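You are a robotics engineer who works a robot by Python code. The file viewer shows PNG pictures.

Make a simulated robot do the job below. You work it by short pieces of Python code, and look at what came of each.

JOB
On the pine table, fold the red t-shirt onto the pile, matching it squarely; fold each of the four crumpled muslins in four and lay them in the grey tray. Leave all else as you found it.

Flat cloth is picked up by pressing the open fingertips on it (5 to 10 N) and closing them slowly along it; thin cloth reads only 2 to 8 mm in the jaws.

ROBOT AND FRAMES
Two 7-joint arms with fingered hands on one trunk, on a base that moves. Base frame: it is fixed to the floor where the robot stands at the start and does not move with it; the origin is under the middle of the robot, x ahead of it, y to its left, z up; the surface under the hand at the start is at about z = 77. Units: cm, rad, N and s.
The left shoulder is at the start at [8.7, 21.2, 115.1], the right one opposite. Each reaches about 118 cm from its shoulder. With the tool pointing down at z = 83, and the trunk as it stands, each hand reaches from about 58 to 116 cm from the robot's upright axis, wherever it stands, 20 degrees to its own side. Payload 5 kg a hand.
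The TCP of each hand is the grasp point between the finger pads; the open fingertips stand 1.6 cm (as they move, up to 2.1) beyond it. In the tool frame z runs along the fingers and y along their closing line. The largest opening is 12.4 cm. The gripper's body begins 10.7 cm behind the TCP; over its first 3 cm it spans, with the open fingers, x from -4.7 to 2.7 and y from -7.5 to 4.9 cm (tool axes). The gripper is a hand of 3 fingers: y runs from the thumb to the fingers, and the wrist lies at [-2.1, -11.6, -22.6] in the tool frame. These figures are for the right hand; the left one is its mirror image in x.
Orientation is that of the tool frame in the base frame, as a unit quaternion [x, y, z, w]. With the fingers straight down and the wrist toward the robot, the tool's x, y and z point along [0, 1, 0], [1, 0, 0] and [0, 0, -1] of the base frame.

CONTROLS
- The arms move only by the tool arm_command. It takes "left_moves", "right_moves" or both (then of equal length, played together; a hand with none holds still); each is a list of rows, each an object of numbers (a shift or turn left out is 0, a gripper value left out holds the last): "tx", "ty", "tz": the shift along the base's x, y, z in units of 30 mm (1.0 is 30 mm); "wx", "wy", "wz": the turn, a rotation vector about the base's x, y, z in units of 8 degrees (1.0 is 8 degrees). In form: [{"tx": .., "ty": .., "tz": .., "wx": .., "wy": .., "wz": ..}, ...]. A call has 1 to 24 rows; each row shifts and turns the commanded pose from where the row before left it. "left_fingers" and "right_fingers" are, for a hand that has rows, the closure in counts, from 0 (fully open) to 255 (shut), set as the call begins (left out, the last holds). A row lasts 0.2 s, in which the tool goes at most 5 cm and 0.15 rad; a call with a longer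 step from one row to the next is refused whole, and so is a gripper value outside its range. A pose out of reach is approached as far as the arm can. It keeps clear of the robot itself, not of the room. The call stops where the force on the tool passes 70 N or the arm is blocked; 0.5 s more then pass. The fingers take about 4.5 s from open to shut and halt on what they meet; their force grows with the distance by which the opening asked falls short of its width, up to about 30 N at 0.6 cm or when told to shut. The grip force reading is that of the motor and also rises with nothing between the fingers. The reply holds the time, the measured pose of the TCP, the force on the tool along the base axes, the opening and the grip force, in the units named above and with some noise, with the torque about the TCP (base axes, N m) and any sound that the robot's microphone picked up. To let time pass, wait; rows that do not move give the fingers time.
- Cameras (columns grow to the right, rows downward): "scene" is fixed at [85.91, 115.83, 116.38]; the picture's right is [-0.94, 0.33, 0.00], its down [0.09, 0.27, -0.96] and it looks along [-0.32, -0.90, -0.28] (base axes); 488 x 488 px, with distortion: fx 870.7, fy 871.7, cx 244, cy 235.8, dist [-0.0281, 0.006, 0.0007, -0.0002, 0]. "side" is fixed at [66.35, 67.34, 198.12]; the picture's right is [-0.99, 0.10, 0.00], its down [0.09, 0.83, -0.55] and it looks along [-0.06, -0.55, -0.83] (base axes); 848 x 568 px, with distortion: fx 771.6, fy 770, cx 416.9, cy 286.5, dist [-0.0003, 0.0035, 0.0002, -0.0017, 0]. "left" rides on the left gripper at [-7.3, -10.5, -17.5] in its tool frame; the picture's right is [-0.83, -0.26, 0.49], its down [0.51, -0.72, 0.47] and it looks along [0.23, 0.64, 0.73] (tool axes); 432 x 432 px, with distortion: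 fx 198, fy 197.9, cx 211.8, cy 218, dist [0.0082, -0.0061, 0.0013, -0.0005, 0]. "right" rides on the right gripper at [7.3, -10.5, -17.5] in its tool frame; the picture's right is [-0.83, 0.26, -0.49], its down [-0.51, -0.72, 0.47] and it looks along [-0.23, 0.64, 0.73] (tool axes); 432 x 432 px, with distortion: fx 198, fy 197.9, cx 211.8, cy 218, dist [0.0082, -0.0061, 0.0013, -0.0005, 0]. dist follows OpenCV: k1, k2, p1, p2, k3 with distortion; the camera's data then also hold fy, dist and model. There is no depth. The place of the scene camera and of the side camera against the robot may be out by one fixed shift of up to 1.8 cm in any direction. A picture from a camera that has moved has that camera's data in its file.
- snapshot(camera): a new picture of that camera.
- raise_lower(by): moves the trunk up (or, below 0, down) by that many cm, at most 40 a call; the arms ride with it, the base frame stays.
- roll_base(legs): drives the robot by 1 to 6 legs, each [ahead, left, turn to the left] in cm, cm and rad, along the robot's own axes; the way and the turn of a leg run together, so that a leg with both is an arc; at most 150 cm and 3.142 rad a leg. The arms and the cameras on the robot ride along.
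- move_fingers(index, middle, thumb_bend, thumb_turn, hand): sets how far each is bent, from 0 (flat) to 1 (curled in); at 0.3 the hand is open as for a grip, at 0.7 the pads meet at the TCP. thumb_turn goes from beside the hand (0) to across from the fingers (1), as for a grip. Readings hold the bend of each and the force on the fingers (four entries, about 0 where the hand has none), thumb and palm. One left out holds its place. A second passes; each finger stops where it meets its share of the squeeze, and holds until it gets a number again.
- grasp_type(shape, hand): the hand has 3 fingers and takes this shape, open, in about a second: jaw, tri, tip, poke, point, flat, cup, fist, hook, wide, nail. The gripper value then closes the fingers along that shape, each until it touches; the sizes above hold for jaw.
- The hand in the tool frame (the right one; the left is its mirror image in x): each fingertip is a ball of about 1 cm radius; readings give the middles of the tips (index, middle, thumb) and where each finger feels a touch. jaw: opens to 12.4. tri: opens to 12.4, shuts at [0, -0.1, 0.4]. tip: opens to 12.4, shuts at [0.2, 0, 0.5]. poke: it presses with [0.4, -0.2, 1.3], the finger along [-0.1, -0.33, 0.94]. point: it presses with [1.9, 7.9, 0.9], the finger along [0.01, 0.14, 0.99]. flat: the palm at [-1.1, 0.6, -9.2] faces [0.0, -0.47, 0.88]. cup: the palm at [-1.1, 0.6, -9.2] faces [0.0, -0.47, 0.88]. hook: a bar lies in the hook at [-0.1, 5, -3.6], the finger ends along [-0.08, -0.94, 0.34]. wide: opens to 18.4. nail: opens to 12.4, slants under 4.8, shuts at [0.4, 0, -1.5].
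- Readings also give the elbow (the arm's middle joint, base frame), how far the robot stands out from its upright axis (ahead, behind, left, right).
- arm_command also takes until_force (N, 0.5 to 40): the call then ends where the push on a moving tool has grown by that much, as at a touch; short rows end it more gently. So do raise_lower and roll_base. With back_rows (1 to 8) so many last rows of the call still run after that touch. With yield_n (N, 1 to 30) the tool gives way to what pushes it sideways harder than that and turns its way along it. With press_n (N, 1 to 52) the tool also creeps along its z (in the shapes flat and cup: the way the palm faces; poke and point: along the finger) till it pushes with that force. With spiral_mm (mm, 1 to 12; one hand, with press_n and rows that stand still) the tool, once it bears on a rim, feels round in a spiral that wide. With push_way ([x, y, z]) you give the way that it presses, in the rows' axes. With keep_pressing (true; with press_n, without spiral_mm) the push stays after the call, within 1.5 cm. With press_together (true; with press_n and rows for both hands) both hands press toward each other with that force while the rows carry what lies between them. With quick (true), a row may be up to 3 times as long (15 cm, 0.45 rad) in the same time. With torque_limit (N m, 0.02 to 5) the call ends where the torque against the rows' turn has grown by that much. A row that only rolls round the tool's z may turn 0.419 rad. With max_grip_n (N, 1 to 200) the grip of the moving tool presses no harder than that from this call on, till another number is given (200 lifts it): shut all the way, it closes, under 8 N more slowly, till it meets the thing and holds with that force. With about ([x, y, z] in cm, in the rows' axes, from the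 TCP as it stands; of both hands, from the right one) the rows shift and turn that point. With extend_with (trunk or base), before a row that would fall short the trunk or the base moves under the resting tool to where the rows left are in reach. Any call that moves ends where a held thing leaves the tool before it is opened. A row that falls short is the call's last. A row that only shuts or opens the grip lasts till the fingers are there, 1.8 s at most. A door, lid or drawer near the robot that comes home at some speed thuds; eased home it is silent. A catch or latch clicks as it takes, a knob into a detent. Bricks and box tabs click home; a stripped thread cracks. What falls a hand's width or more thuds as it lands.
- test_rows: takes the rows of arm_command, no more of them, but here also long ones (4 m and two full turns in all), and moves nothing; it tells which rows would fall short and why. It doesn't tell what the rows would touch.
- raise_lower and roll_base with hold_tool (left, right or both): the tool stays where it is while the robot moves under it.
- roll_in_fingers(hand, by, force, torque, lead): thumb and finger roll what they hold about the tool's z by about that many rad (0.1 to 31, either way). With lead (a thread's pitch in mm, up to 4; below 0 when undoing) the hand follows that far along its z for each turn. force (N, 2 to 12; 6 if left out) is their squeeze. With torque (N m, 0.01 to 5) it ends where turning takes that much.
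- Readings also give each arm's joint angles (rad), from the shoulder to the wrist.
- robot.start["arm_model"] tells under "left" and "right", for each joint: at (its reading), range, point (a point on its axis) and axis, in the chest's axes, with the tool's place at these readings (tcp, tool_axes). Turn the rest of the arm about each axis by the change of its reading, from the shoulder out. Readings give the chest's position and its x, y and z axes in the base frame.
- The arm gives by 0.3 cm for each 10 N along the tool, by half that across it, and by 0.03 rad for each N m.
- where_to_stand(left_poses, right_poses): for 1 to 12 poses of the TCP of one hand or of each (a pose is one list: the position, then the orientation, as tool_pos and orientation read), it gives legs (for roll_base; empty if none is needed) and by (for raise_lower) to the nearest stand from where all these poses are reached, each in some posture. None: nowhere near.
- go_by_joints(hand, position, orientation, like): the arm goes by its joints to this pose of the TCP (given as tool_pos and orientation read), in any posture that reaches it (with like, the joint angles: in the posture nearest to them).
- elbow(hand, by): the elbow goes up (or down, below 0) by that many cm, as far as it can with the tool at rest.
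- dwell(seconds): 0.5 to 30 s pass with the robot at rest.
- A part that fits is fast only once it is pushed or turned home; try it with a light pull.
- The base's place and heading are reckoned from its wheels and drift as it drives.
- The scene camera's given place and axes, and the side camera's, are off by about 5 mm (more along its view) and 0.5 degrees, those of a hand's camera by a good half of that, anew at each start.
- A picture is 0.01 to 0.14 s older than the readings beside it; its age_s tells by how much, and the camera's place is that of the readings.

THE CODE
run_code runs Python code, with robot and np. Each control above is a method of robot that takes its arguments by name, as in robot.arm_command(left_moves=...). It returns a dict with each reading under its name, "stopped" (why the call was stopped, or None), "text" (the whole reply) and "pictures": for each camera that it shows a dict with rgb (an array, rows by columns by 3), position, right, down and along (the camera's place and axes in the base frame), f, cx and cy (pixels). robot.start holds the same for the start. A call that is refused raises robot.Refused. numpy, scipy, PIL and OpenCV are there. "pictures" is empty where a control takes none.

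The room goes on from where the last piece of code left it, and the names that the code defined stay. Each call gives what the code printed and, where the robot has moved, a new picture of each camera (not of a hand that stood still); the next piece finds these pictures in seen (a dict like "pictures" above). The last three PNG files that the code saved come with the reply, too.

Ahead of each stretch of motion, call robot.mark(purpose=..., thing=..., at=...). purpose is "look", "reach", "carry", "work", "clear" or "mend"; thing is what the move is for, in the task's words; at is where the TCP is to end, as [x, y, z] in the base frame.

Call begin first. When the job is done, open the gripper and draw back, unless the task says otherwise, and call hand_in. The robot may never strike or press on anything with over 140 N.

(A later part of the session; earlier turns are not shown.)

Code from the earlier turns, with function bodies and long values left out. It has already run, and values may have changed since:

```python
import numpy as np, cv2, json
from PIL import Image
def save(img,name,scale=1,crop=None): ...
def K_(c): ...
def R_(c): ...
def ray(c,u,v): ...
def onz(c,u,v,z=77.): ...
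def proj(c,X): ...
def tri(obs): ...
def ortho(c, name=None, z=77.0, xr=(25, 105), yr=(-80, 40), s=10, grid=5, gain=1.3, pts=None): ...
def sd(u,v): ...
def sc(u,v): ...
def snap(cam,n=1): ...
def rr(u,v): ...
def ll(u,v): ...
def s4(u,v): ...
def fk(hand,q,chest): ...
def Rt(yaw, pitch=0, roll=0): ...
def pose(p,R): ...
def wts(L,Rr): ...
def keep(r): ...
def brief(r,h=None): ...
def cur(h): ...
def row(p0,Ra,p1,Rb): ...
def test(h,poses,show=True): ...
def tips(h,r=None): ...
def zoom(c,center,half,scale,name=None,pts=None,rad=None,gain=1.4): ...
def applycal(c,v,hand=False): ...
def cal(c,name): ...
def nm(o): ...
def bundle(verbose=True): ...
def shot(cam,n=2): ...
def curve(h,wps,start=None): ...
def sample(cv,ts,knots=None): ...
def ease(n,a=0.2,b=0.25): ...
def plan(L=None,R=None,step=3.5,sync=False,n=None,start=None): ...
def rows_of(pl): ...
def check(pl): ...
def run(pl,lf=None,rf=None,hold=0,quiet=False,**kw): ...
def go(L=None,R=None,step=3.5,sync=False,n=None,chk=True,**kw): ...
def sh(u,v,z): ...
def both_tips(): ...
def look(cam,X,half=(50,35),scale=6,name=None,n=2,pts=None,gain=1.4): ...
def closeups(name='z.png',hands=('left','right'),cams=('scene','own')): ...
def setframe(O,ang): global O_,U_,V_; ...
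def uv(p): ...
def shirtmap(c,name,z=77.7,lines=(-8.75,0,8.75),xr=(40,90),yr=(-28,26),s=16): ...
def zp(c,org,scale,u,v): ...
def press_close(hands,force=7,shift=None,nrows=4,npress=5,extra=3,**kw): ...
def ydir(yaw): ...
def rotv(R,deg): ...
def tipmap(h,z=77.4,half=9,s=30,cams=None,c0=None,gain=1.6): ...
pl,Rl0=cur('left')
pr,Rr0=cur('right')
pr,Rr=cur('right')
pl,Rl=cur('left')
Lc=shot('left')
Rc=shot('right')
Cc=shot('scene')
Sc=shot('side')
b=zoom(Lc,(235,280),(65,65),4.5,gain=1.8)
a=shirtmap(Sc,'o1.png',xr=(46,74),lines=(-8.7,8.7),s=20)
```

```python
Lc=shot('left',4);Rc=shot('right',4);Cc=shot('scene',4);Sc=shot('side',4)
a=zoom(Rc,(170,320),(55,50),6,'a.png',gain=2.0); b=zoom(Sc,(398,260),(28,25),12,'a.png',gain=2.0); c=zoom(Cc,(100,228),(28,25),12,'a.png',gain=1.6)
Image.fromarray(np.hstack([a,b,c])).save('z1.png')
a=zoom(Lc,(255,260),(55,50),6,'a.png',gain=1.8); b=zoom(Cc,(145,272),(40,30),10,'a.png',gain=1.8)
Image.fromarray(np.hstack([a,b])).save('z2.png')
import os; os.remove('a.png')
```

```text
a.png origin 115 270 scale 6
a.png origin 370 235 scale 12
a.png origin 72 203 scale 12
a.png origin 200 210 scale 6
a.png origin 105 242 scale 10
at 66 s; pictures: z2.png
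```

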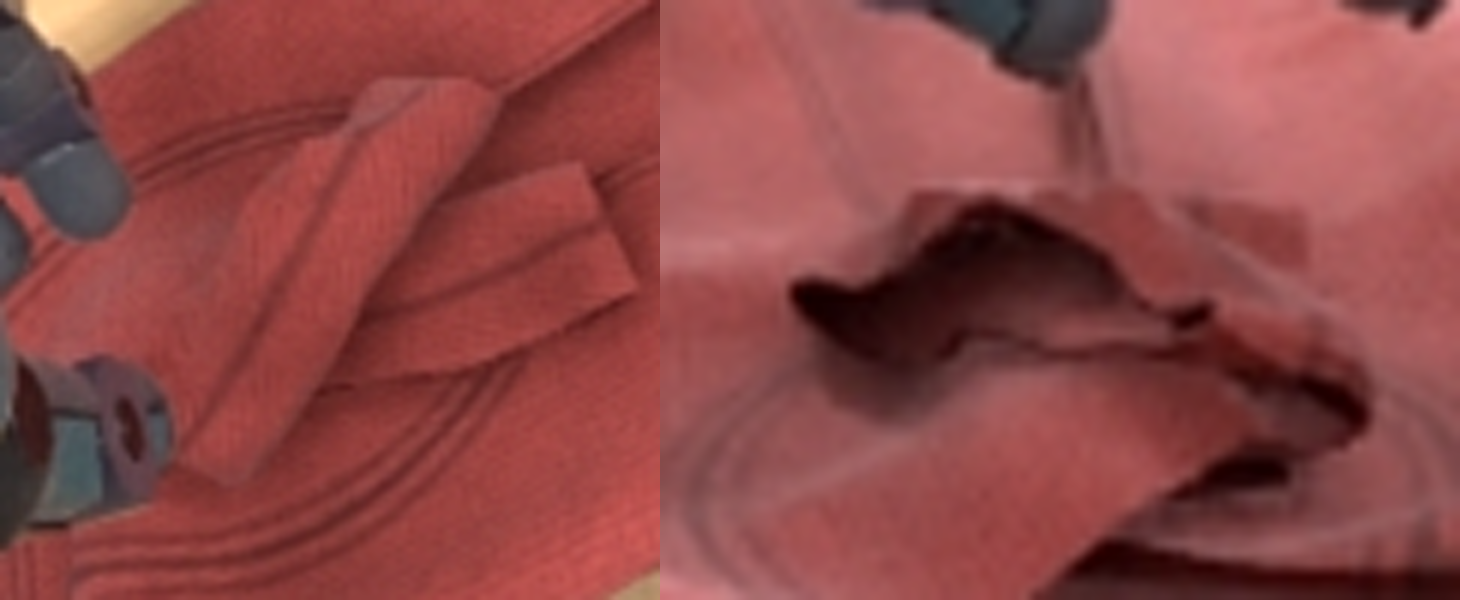

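```python
Image.open('z1.png').save('z3.png')
X,e=tri([zp(Lc,(200,210),6,378,80),zp(Cc,(105,242),10,792-660,290)]); print('sleeve low tip',X,e,uv(X))
X,e=tri([zp(Lc,(200,210),6,255,190),zp(Cc,(105,242),10,990-660,203)]); print('sleeve edge peak',X,e,uv(X))
X,e=tri([zp(Lc,(200,210),6,235,487),zp(Cc,(105,242),10,1368-660,410)]); print('sleeve apex',X,e,uv(X))
X,e=tri([zp(Lc,(200,210),6,170,400),zp(Cc,(105,242),10,1212-660,308)]); print('sleeve outer tip?',X,e,uv(X))
```

```text
sleeve low tip [63.21  4.08 78.68] [0.02 0.02] [ 2.91 27.61]
sleeve edge peak [61.38  7.9  80.92] [0.06 0.06] [ 0.65 31.19]
sleeve apex [57.29 12.08 78.9 ] [0.11 0.11] [-3.9  34.86]
sleeve outer tip? [59.17 11.99 80.4 ] [0.24 0.24] [-2.03 34.99]
at 66 s; pictures: none, as the robot has not moved
```

View /workdir/runs/start0/z3.png

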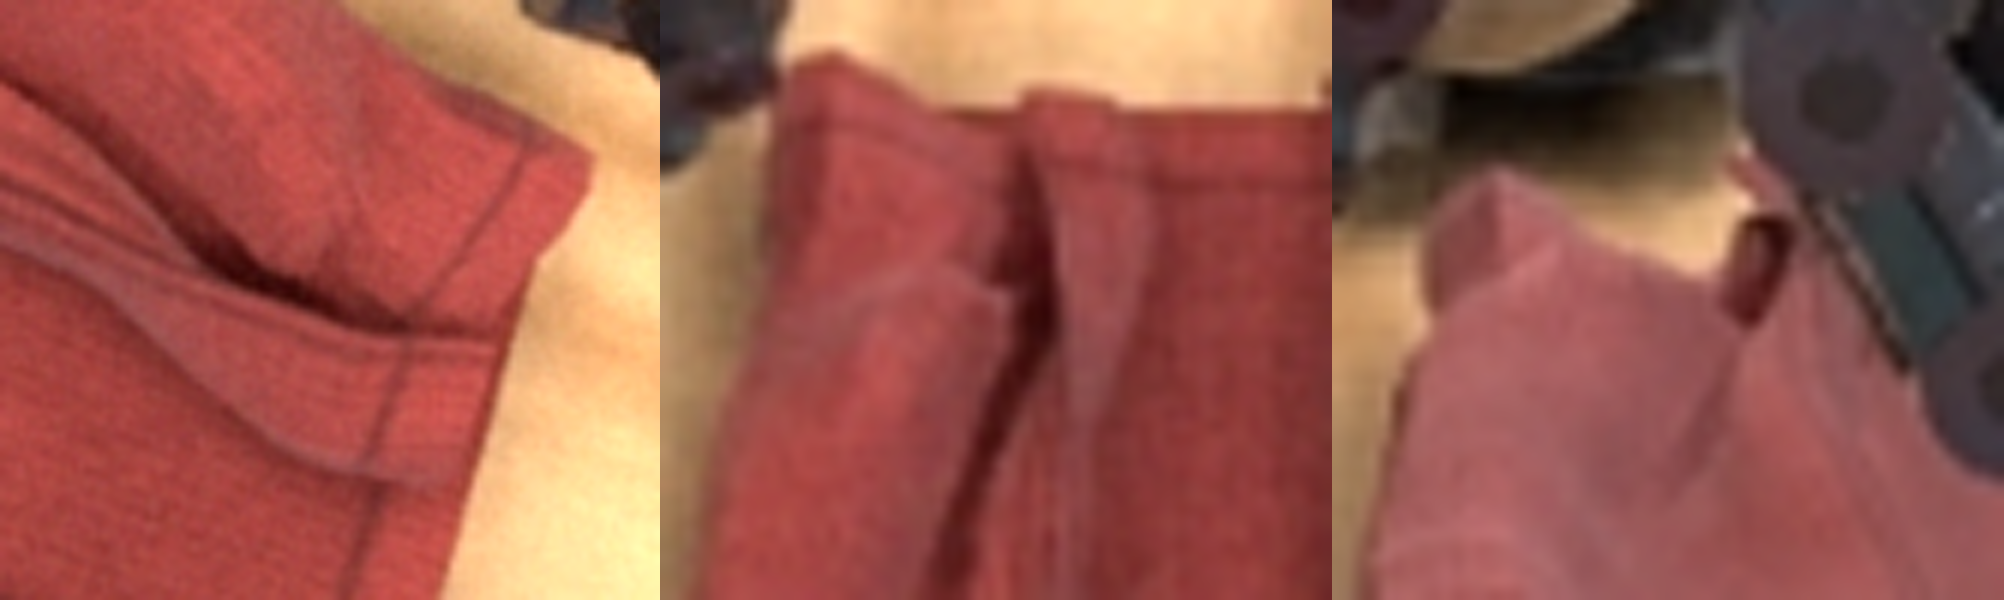

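```python
X,e=tri([zp(Rc,(115,270),6,497,347),zp(Sc,(370,235),12,365,92)]); print('hem corner',X,e,uv(X))
robot.mark(purpose='mend',thing='red t-shirt (far hem corner and sleeve edge)',at=[58.9,-21.0,79.15])
r=go(L=[((60.9,8.4,83.2),Rt(20,0)),((60.9,8.3,80.2),Rt(20,0))],R=[(62,-21.1,82.6),((58.9,-21.0,81.6),Rt(-6,0)),((58.9,-21.0,79.15),Rt(-6,0))],step=1.6,lf=203,rf=188,hold=1)
closeups()
```

```text
hem corner [ 59.84 -21.3   80.48] [0.09 0.09] [2.52 2.01]
t=68.6 stop=None 
 l p=[60.89, 8.36, 80.19] F=[-0.3, 0.2, 0.4] open=2.51 gf=0.1 ff=[0.0, 0.1, 0.0, 0.1, 0.0, 0.0] elb=[19.0, 38.0, 95.0] 
 r p=[58.94, -21.05, 79.18] F=[0.2, 0.2, 1.0] open=3.14 gf=0.1 ff=[0.1, 0.0, 0.1, 0.0, 0.1, 0.1] elb=[15.0, -52.0, 102.0]
at 69 s; pictures: scene, right, left, side, z.png
```

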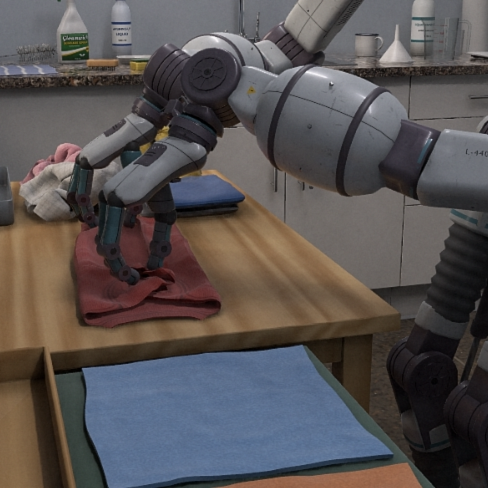

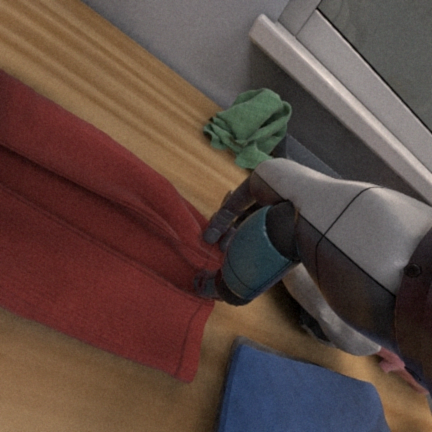

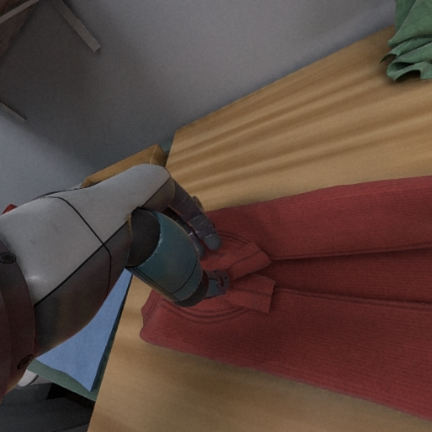

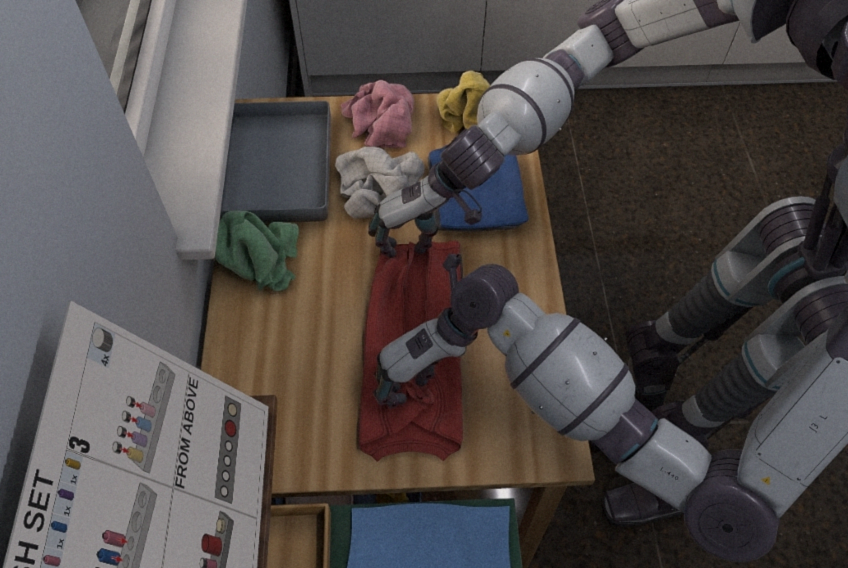

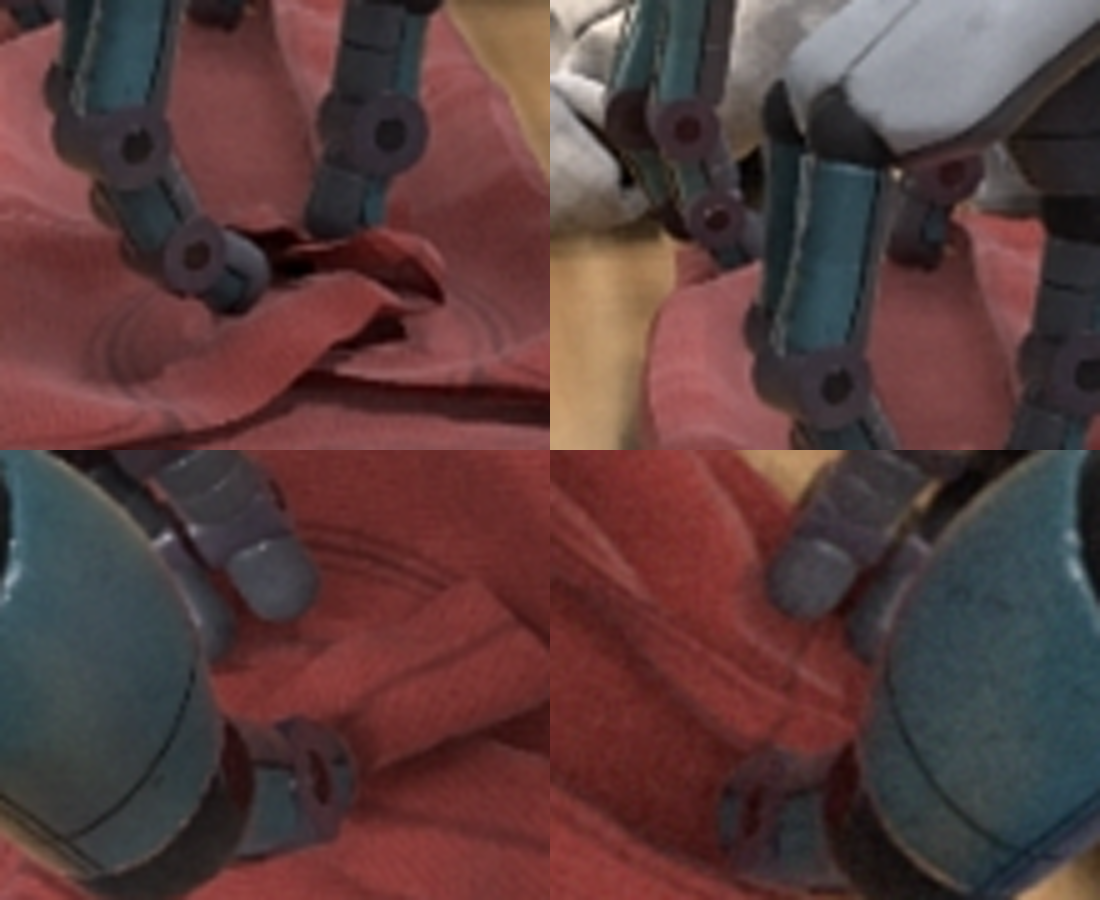

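```python
r=go(L=[((60.7,8.2,80.6),Rt(20,-20))],n=4,chk=False,quiet=True)
pl,Rl=cur('left');pr,Rr=cur('right')
r=go(L=[(pl-0.8*ydir(20)+[0,0,-0.3],Rl)],R=[(pr+[0.2,0,0.05],Rr)],n=6,hold=2,lf=255,rf=255,chk=False)
print(r['left_fingertips'],r['right_fingertips'])
pl,Rl=cur('left');pr,Rr=cur('right')
r=go(L=[(pl+[-0.6,0,1.7],Rl)],R=[(pr+[0.8,0,1.8],Rr)],n=4,hold=1,chk=False)
print(r['left_fingertips'],r['right_fingertips'])
closeups()
```

```text
t=72.1 stop=None 
 l p=[59.93, 7.93, 80.33] F=[0.2, 0.1, 0.2] open=0.00 gf=29.8 ff=[0.1, 0.0, 0.0, 0.0, 0.1, 0.1] elb=[23.0, 36.0, 95.0] 
 r p=[59.14, -21.05, 79.23] F=[-0.5, -0.3, 0.5] open=0.00 gf=30.3 ff=[0.0, 0.0, 0.1, 0.0, 0.0, 0.1] elb=[15.0, -52.0, 102.0]
[[-0.87, 0.46, 0.59], [1.72, 0.21, 0.35], [0.22, -1.03, 0.38]] [[1.01, 0.64, 0.59], [-1.54, 0.33, 0.4], [0.11, -1.14, 0.48]]
t=73.7 stop=None 
 l p=[59.34, 7.92, 81.89] F=[0.0, 0.1, 0.0] open=0.00 gf=30.1 ff=[0.0, 0.0, 0.0, 0.0, 0.1, 0.0] elb=[23.0, 36.0, 95.0] 
 r p=[59.89, -21.02, 80.98] F=[-0.3, 0.3, 0.0] open=0.00 gf=30.0 ff=[0.0, 0.0, 0.0, 0.0, 0.0, 0.0] elb=[16.0, -52.0, 102.0]
[[-0.87, 0.4, 0.56], [1.72, 0.21, 0.35], [0.22, -1.03, 0.38]] [[1.01, 0.64, 0.59], [-1.54, 0.33, 0.4], [-0.17, -1.09, 0.34]]
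at 74 s; pictures: scene, right, left, side, z.png
```

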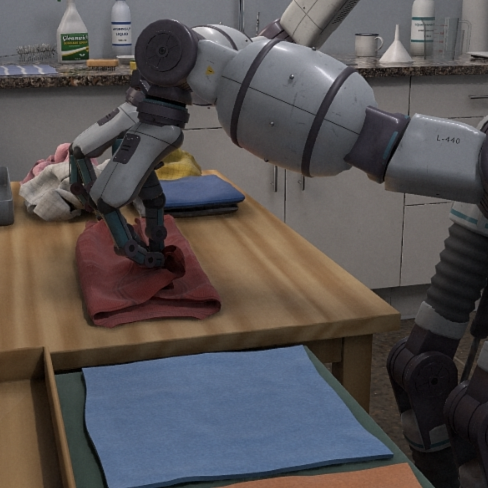

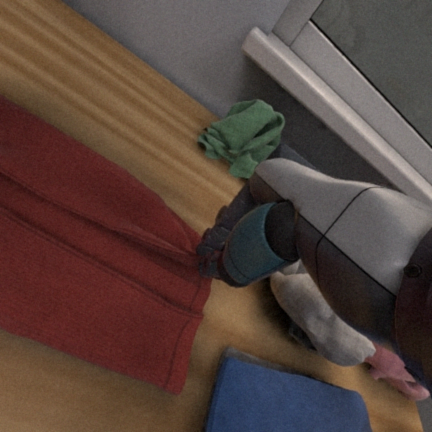

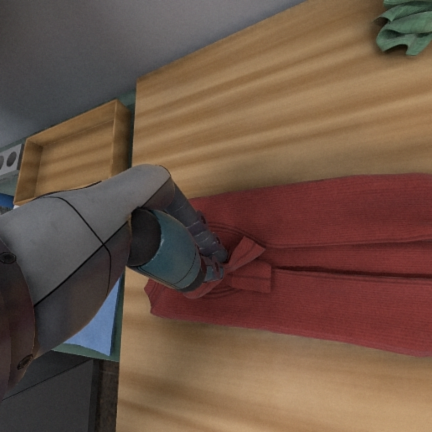

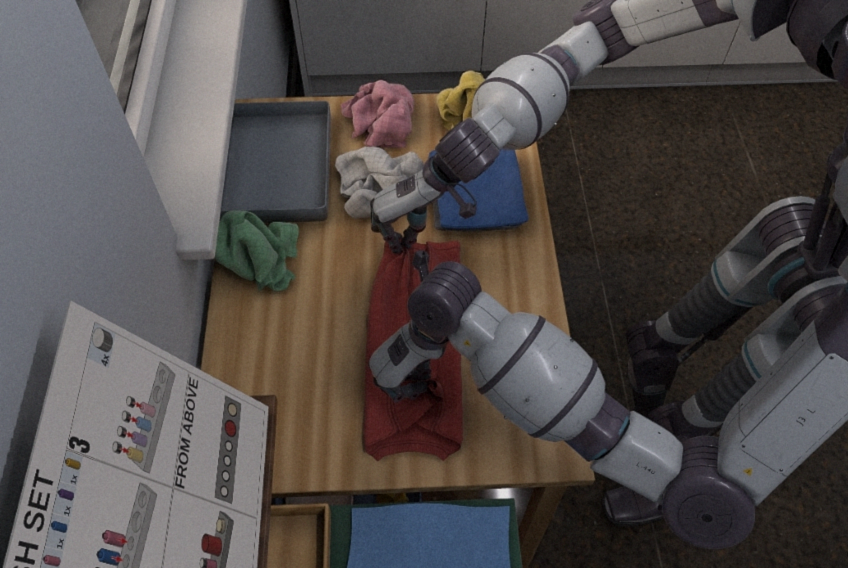

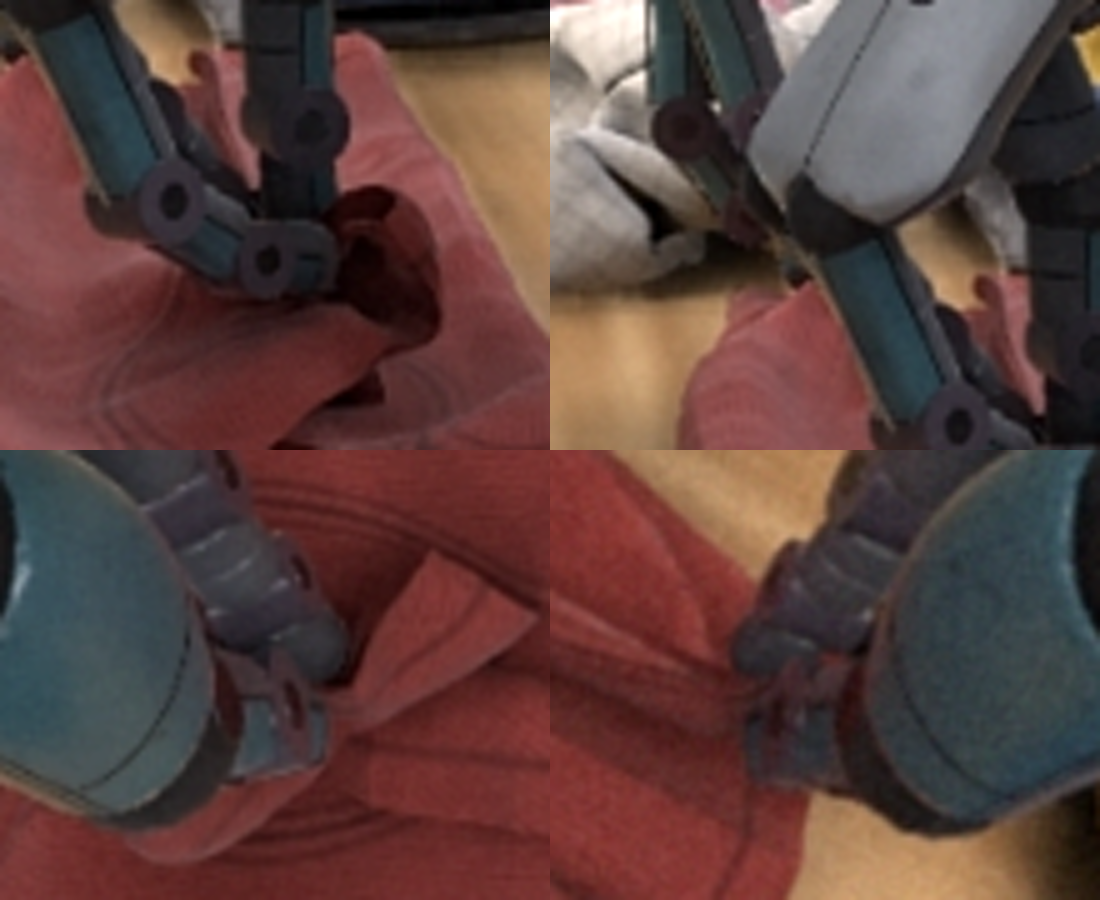

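```python
r=go(L=[((57.8,8.6,82.0),Rt(10,8))],R=[(63,-21.3,82.2),((66.0,-21.6,82.0),Rt(-6,0))],step=1.3,hold=1,chk=False)
Lc=shot('left');Rc=shot('right');Cc=shot('scene');Sc=shot('side')
a=zoom(Cc,(140,265),(90,65),4.5); b=zoom(Rc,(170,270),(65,65),4.5,gain=1.8)
Image.fromarray(np.hstack([a,b])).save('z1.png')
a=shirtmap(Sc,'o1.png',xr=(46,74),lines=(-8.7,8.7),s=20)
```

```text
t=75.8 stop=None 
 l p=[57.81, 8.58, 82.04] F=[-0.1, -0.2, 0.1] open=0.00 gf=30.2 ff=[0.0, 0.0, 0.0, 0.1, 0.1, 0.1] elb=[16.0, 42.0, 95.0] 
 r p=[66.07, -21.57, 82.06] F=[-0.2, 0.3, 0.1] open=0.00 gf=30.1 ff=[0.0, 0.0, 0.0, 0.1, 0.0, 0.1] elb=[20.0, -50.0, 102.0]
at 76 s; pictures: scene, right, left, side, z1.png, o1.png
```

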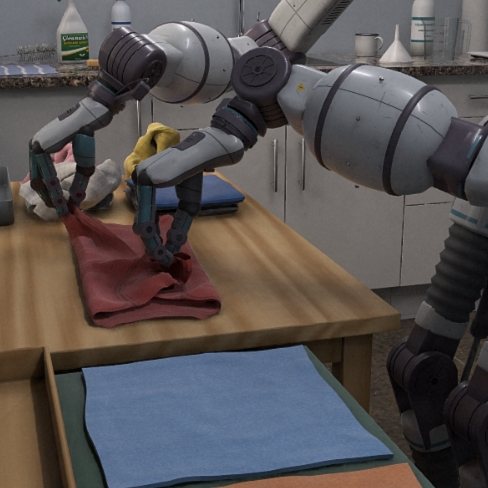

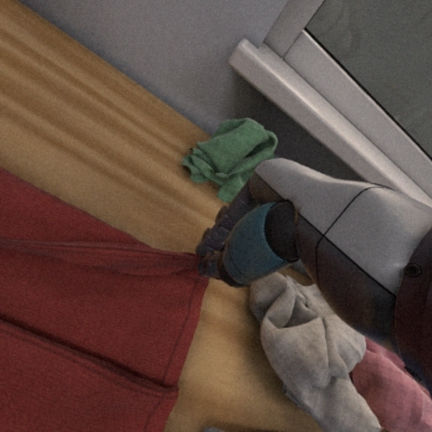

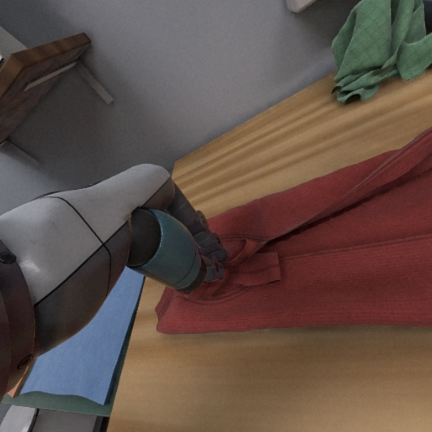

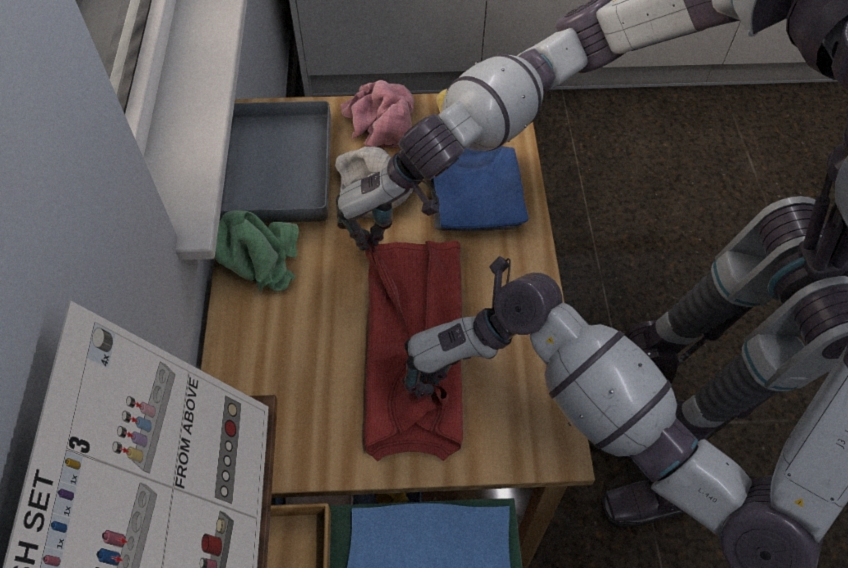

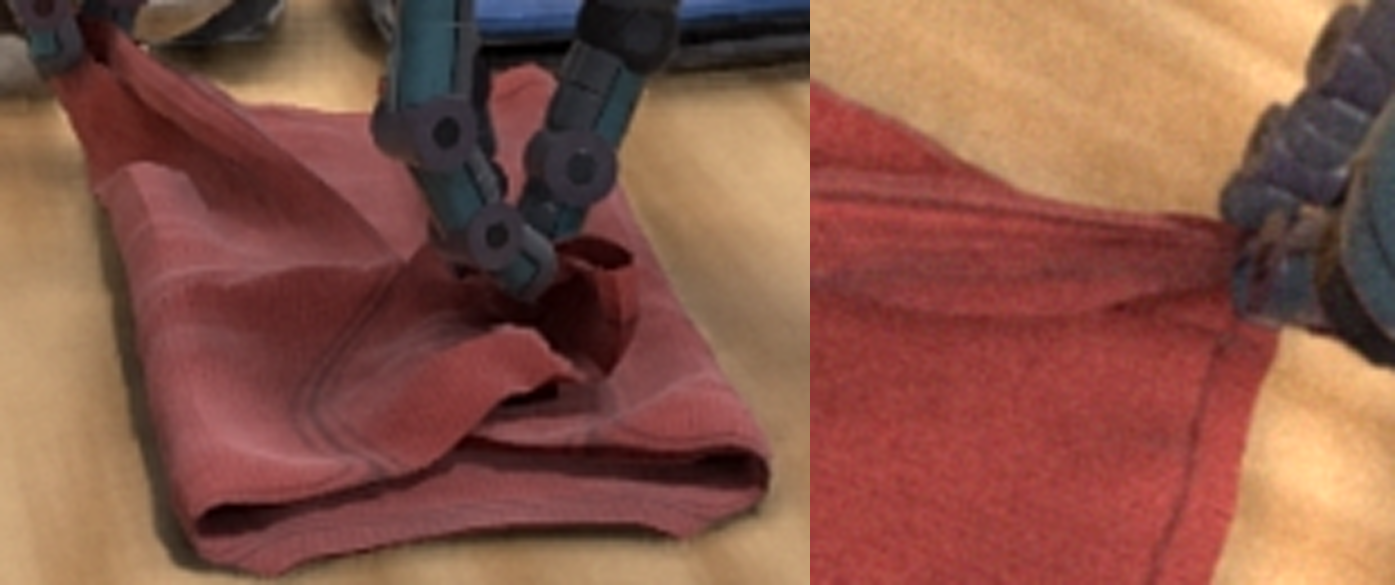

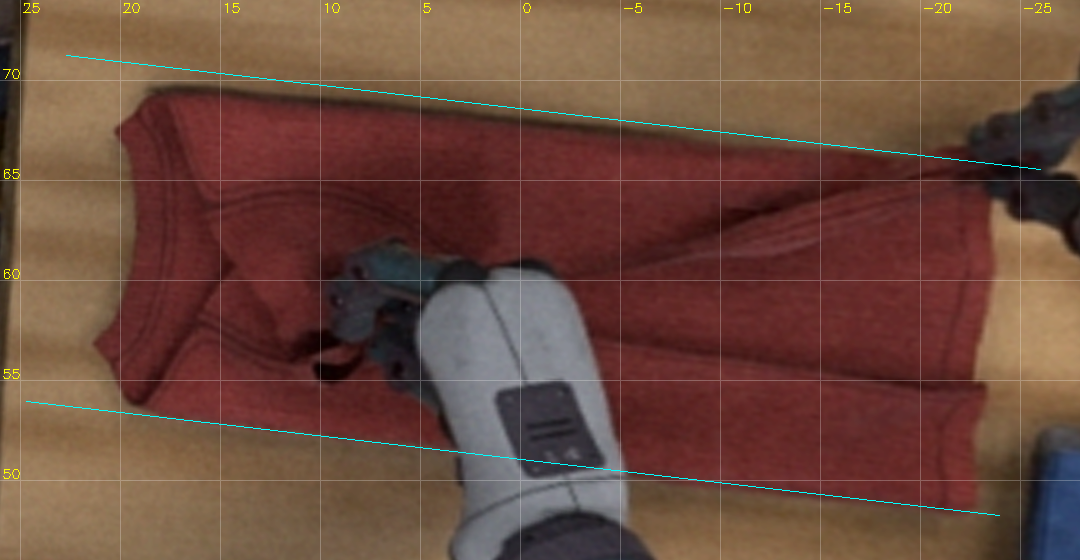

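```python
print(uv(cur('left')[0]),uv(cur('right')[0]))
r=go(L=[sh(2.5,31.7,84.3),(sh(8.3,31.7,85.4),Rt(5,-5))],step=1.8,hold=0,chk=True,quiet=True)
Sc=shot('side');Cc=shot('scene'); a=shirtmap(Sc,None,xr=(46,74),lines=(-8.7,8.7),s=16)
r=go(L=[sh(5.0,31.7,84.0),(sh(2.2,31.7,80.8),Rt(5,5))],R=[sh(6.6,2.0,81.5),(sh(4.7,2.0,79.9),Rt(-6,12))],step=1.3,sync=True,hold=1,chk=False)
Sc=shot('side');Cc=shot('scene'); b=shirtmap(Sc,None,xr=(46,74),lines=(-8.7,8.7),s=16)
Image.fromarray(np.vstack([a,b])).save('o1.png'); zoom(Cc,(140,265),(90,65),4.5,'z1.png')
```

```text
[-2.98 31.45] [8.74 2.47]
t=80.4 stop=None 
 l p=[62.99, 8.28, 80.87] F=[-0.1, 0.5, 0.3] open=0.00 gf=30.0 ff=[0.1, 0.0, 0.0, 0.0, 0.1, 0.0] elb=[19.0, 41.0, 96.0] 
 r p=[61.95, -21.55, 79.93] F=[0.2, 0.2, 0.3] open=0.00 gf=29.7 ff=[0.1, 0.0, 0.0, 0.0, 0.1, 0.1] elb=[13.0, -52.0, 101.0]
z1.png origin 50 200 scale 4.5
at 80 s; pictures: scene, right, left, side, o1.png, z1.png
```

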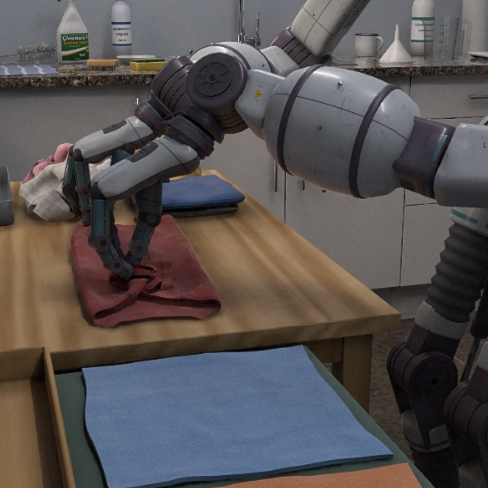

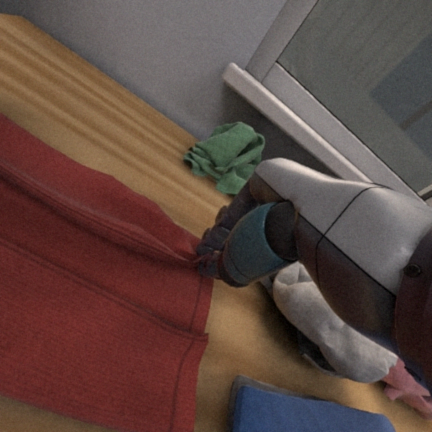

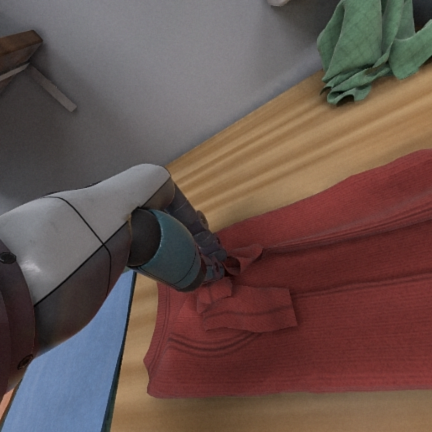

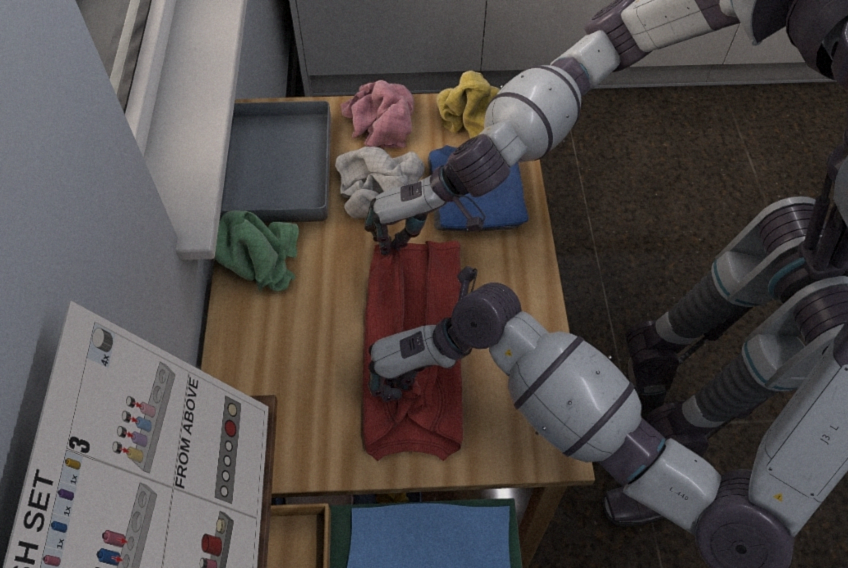

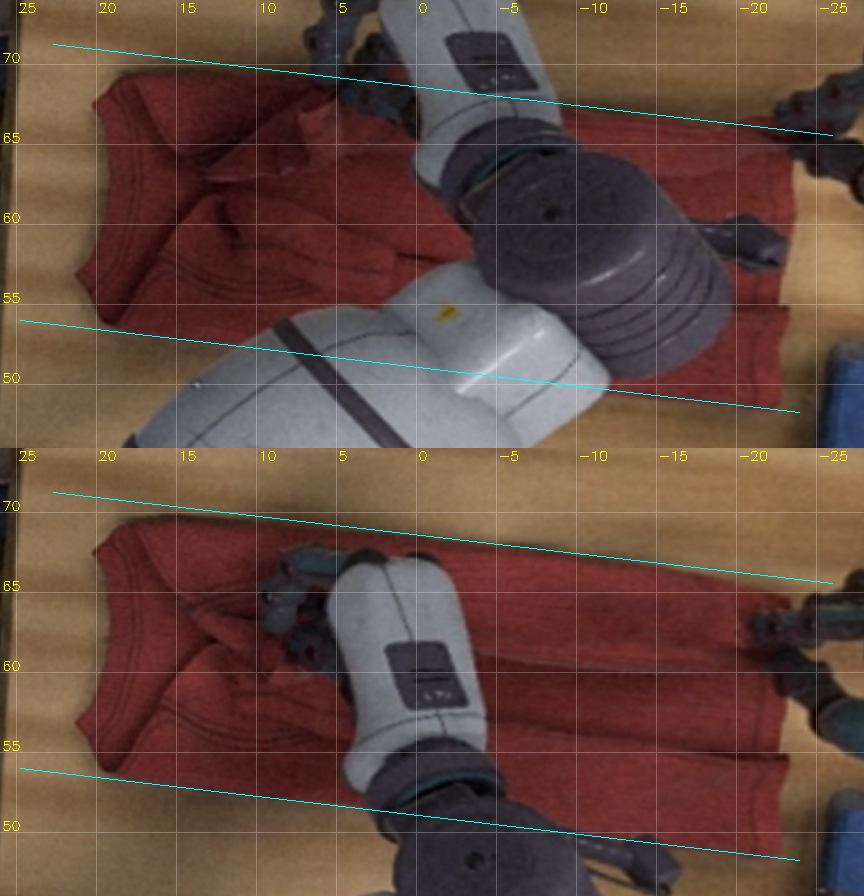

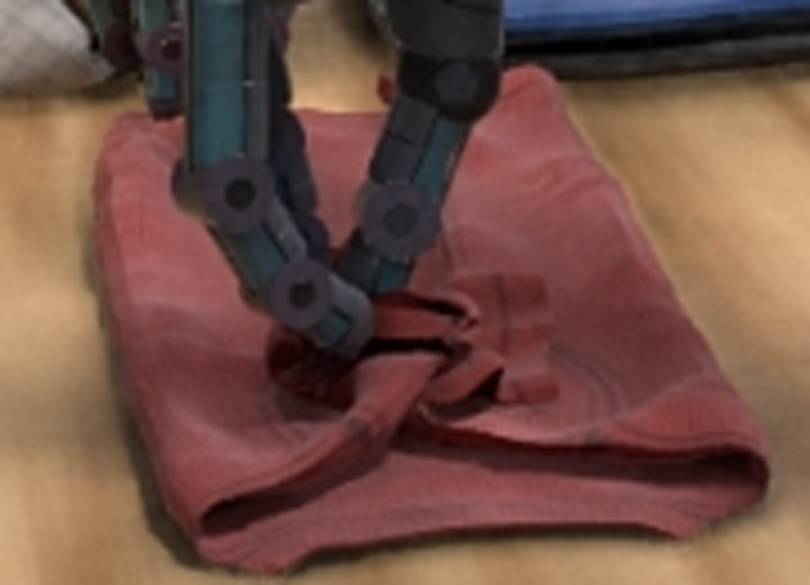

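```python
pl,Rl=cur('left');pr,Rr=cur('right')
robot.mark(purpose='clear',thing='red t-shirt',at=[58,22,90])
r=go(L=[(pl+[0.3,0,-0.2],Rl)],R=[(pr+[0.9,0,-0.1],Rr)],n=4,hold=1,lf=205,rf=205,chk=False,quiet=True)
r=go(L=[pl+[0.3,0,4],((56,27,90),Rt(-50,0))],R=[pr+[0.9,0,4],((50,-10,91),Rt(45,0))],step=3,hold=1,lf=185,rf=185)
Lc=shot('left');Rc=shot('right');Cc=shot('scene');Sc=shot('side')
shirtmap(Sc,'o1.png',xr=(46,74),lines=(-8.7,8.7),s=20); zoom(Cc,(145,270),(90,65),5.5,'z1.png')
```

```text
t=85.2 stop=None 
 l p=[56.0, 27.0, 90.08] F=[0.0, 0.4, 0.3] open=3.56 gf=0.0 ff=[0.0, 0.0, 0.0, 0.0, 0.0, 0.0] elb=[15.0, 63.0, 117.0] 
 r p=[49.99, -10.06, 91.04] F=[0.0, 0.2, -0.2] open=3.30 gf=0.0 ff=[0.0, 0.0, 0.0, 0.1, 0.0, 0.0] elb=[20.0, -57.0, 110.0]
z1.png origin 55 205 scale 5.5
at 85 s; pictures: scene, right, left, side, o1.png, z1.png
```

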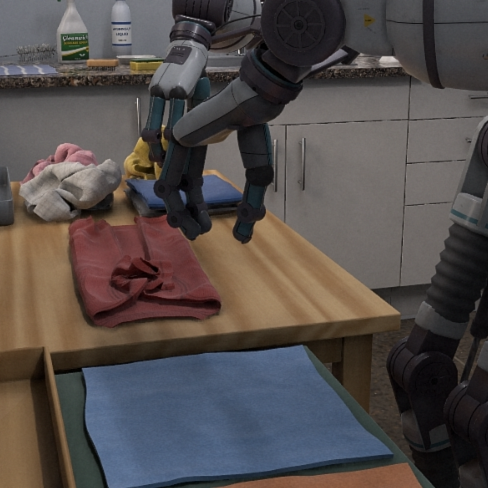

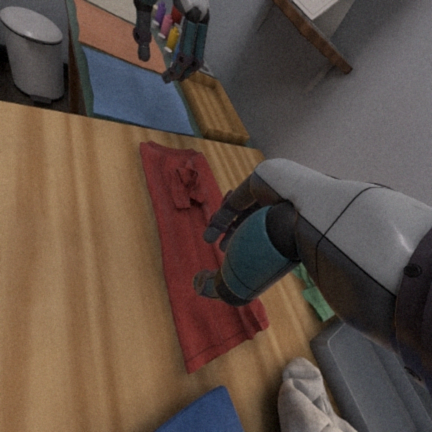

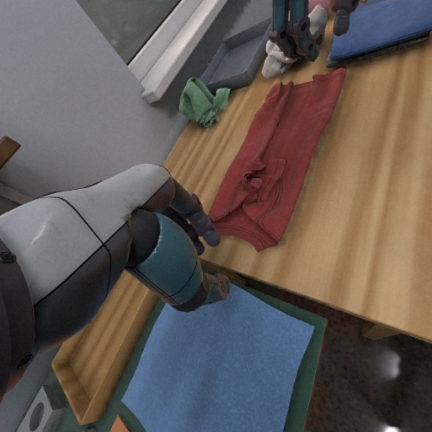

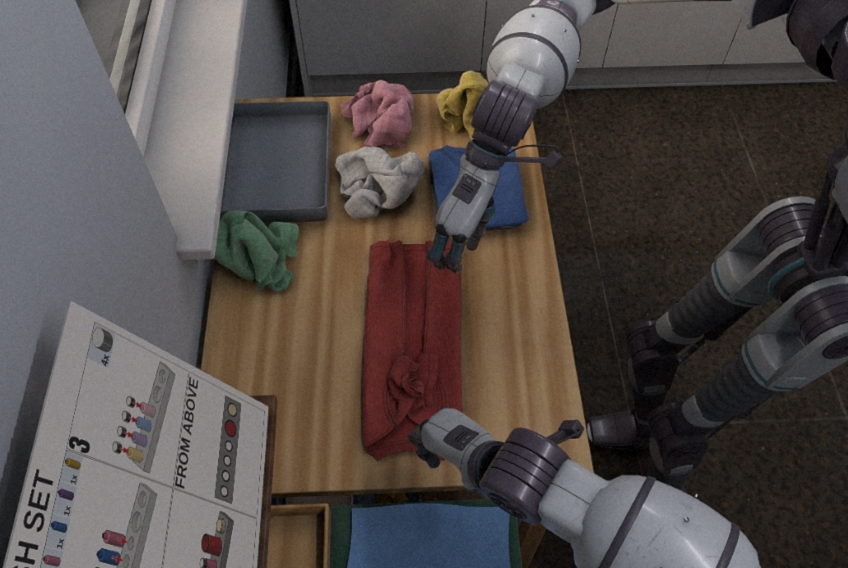

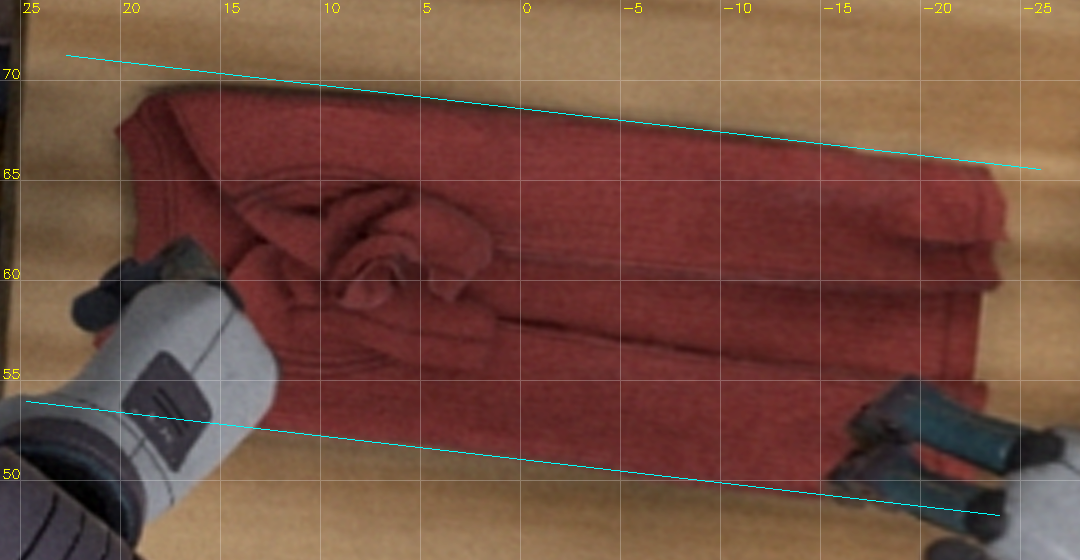

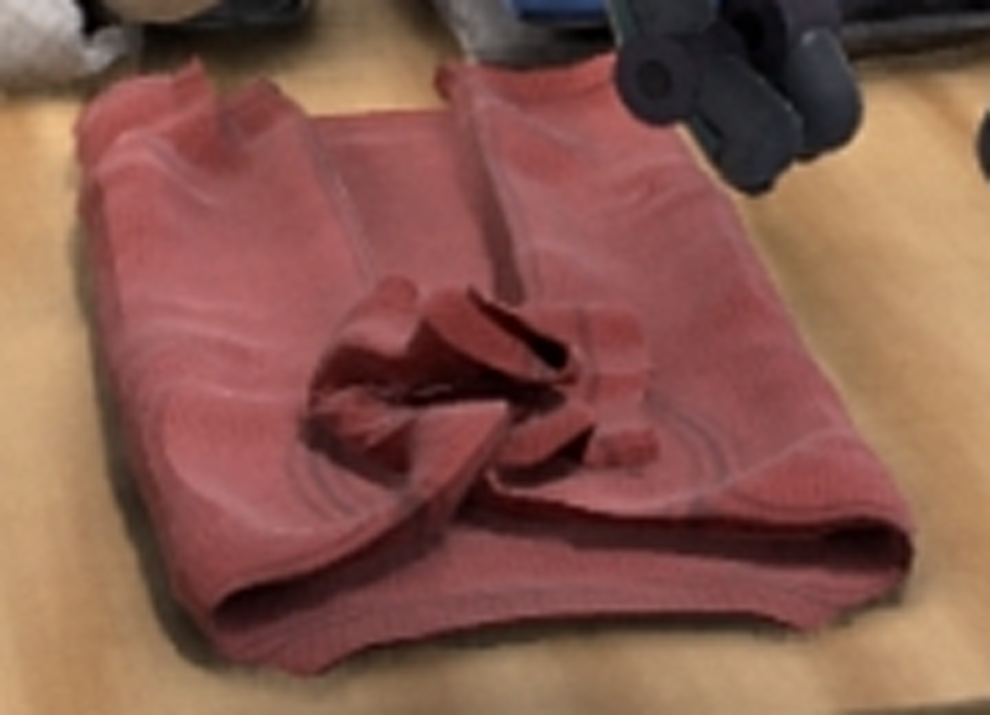

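```python
Lc=shot('left',5);Rc=shot('right',5);Cc=shot('scene',5);Sc=shot('side',5)
X0=np.array([61,8,80.])
ORG={}
def quad(X0,cams,half_cm=8,size=600,name='z1.png',gain=1.8,cols=2,pts=None):
    ims=[]
    for k,(n,c) in enumerate(cams.items()):
        u,v=proj(c,X0)[0]; hp=max(8,int(half_cm*c['f']/((X0-c['position'])@c['along'])))
        H,W=c['rgb'].shape[:2]; hp=min(hp,H//2)
        u0=int(np.clip(u-hp,0,W-2*hp)); v0=int(np.clip(v-hp,0,H-2*hp)); sc_=size/(2*hp)
        a=c['rgb'][v0:v0+2*hp,u0:u0+2*hp].astype(np.float32)
        a=cv2.resize(a,(size,size),interpolation=cv2.INTER_LANCZOS4)
        g=min(gain*1.3,235/np.percentile(a,99)); a=np.clip(a*g,0,255).astype(np.uint8)
        ORG[n]=(c,(u0,v0),sc_,((k%cols)*size,(k//cols)*size))
        if pts is not None:
            for j,(uu,vv) in enumerate(proj(c,pts)):
                q=(int((uu-u0+.5)*sc_),int((vv-v0+.5)*sc_)); cv2.circle(a,q,4,(0,255,255),1); cv2.putText(a,str(j),(q[0]+5,q[1]),0,0.5,(0,255,255),1)
        cv2.putText(a,n,(4,16),0,0.6,(255,255,0),1); ims.append(a)
    while len(ims)%cols: ims.append(np.zeros_like(ims[0]))
    Image.fromarray(np.vstack([np.hstack(ims[i:i+cols]) for i in range(0,len(ims),cols)])).save(name)
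def qp(n,u,v):
    c,org,s,off=ORG[n]; return zp(c,org,s,u-off[0],v-off[1])
def qt(label='',**kw):
    X,e=tri([qp(n,*p) for n,p in kw.items()]); print(label,X,e); return X
quad(X0,dict(side=Sc,scene=Cc,left=Lc,right=Rc))
```

```text
at 85 s; pictures: z1.png
```

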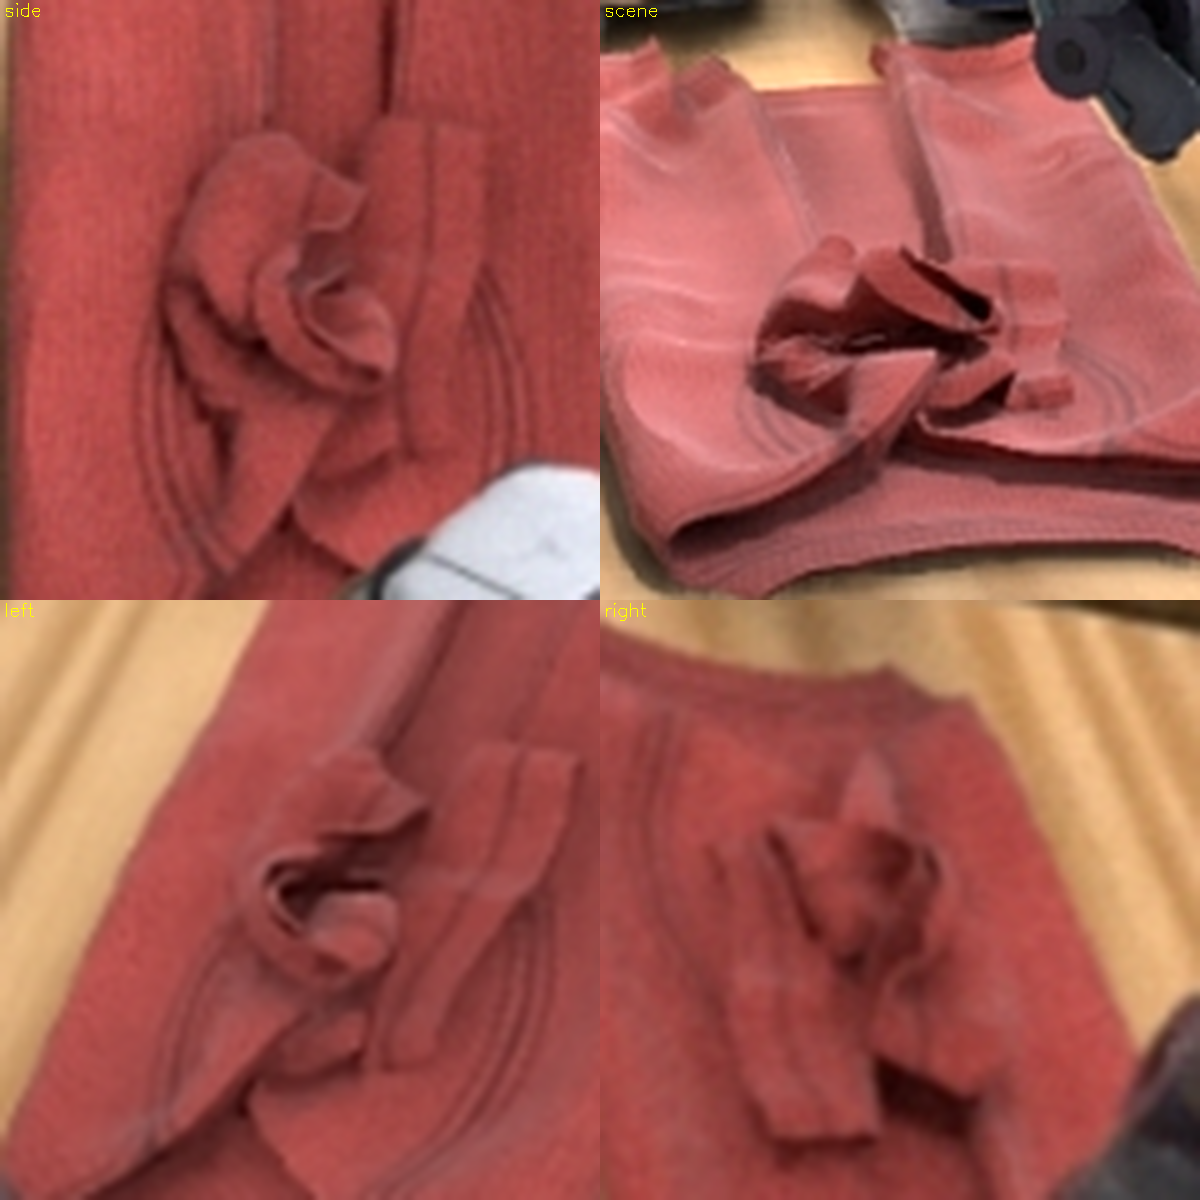

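```python
A=qt('top',scene=(905,247),side=(293,278),left=(268,872),right=(915,850))
B=qt('tip',scene=(997,325),side=(385,375),right=(768,822))
D=qt('low tip',side=(365,187),left=(430,805),right=(872,1050))
E=qt('pt',side=(335,405),scene=(935,352),right=(870,750))
for X in (A,B,D,E): print(uv(X))
```

```text
top [61.09  8.32 81.77] [0.15 0.36 0.25 0.43]
tip [58.8  10.51 79.93] [0.32 0.45 0.74]
low tip [58.91  4.19 79.18] [0.1  0.07 0.14]
pt [60.96 11.88 80.71] [0.71 0.79 0.6 ]
[ 0.31 31.57]
[-2.22 33.48]
[-1.37 27.22]
[-0.24 35.09]
at 85 s; pictures: none, as the robot has not moved
```

```python
robot.mark(purpose='mend',thing='red t-shirt (bunched far sleeve)',at=[60.0,9.4,81.1])
r=go(L=[((60.0,10.2,84.5),Rt(-12,0)),((60.0,9.4,81.1),Rt(-12,0))],step=2.8,lf=196,hold=1)
def lookat(h,cams=None,half=6,size=480,name='z1.png',X=None,n=2,cols=None,**kw):
    X=cur(h)[0] if X is None else np.array(X,float); cams=cams or [h,'scene','side']
    quad(X,{c:shot(c,n) for c in cams},half,size,name,cols=cols or len(cams),**kw)
lookat('left',['left','scene','right'])
```

```text
t=88.1 stop=None 
 l p=[59.93, 9.45, 81.05] F=[0.0, 0.1, 0.7] open=2.71 gf=0.0 ff=[0.0, 0.0, 0.0, 0.1, 0.1, 0.0] elb=[20.0, 47.0, 100.0]
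at 88 s; pictures: scene, left, side, z1.png
```

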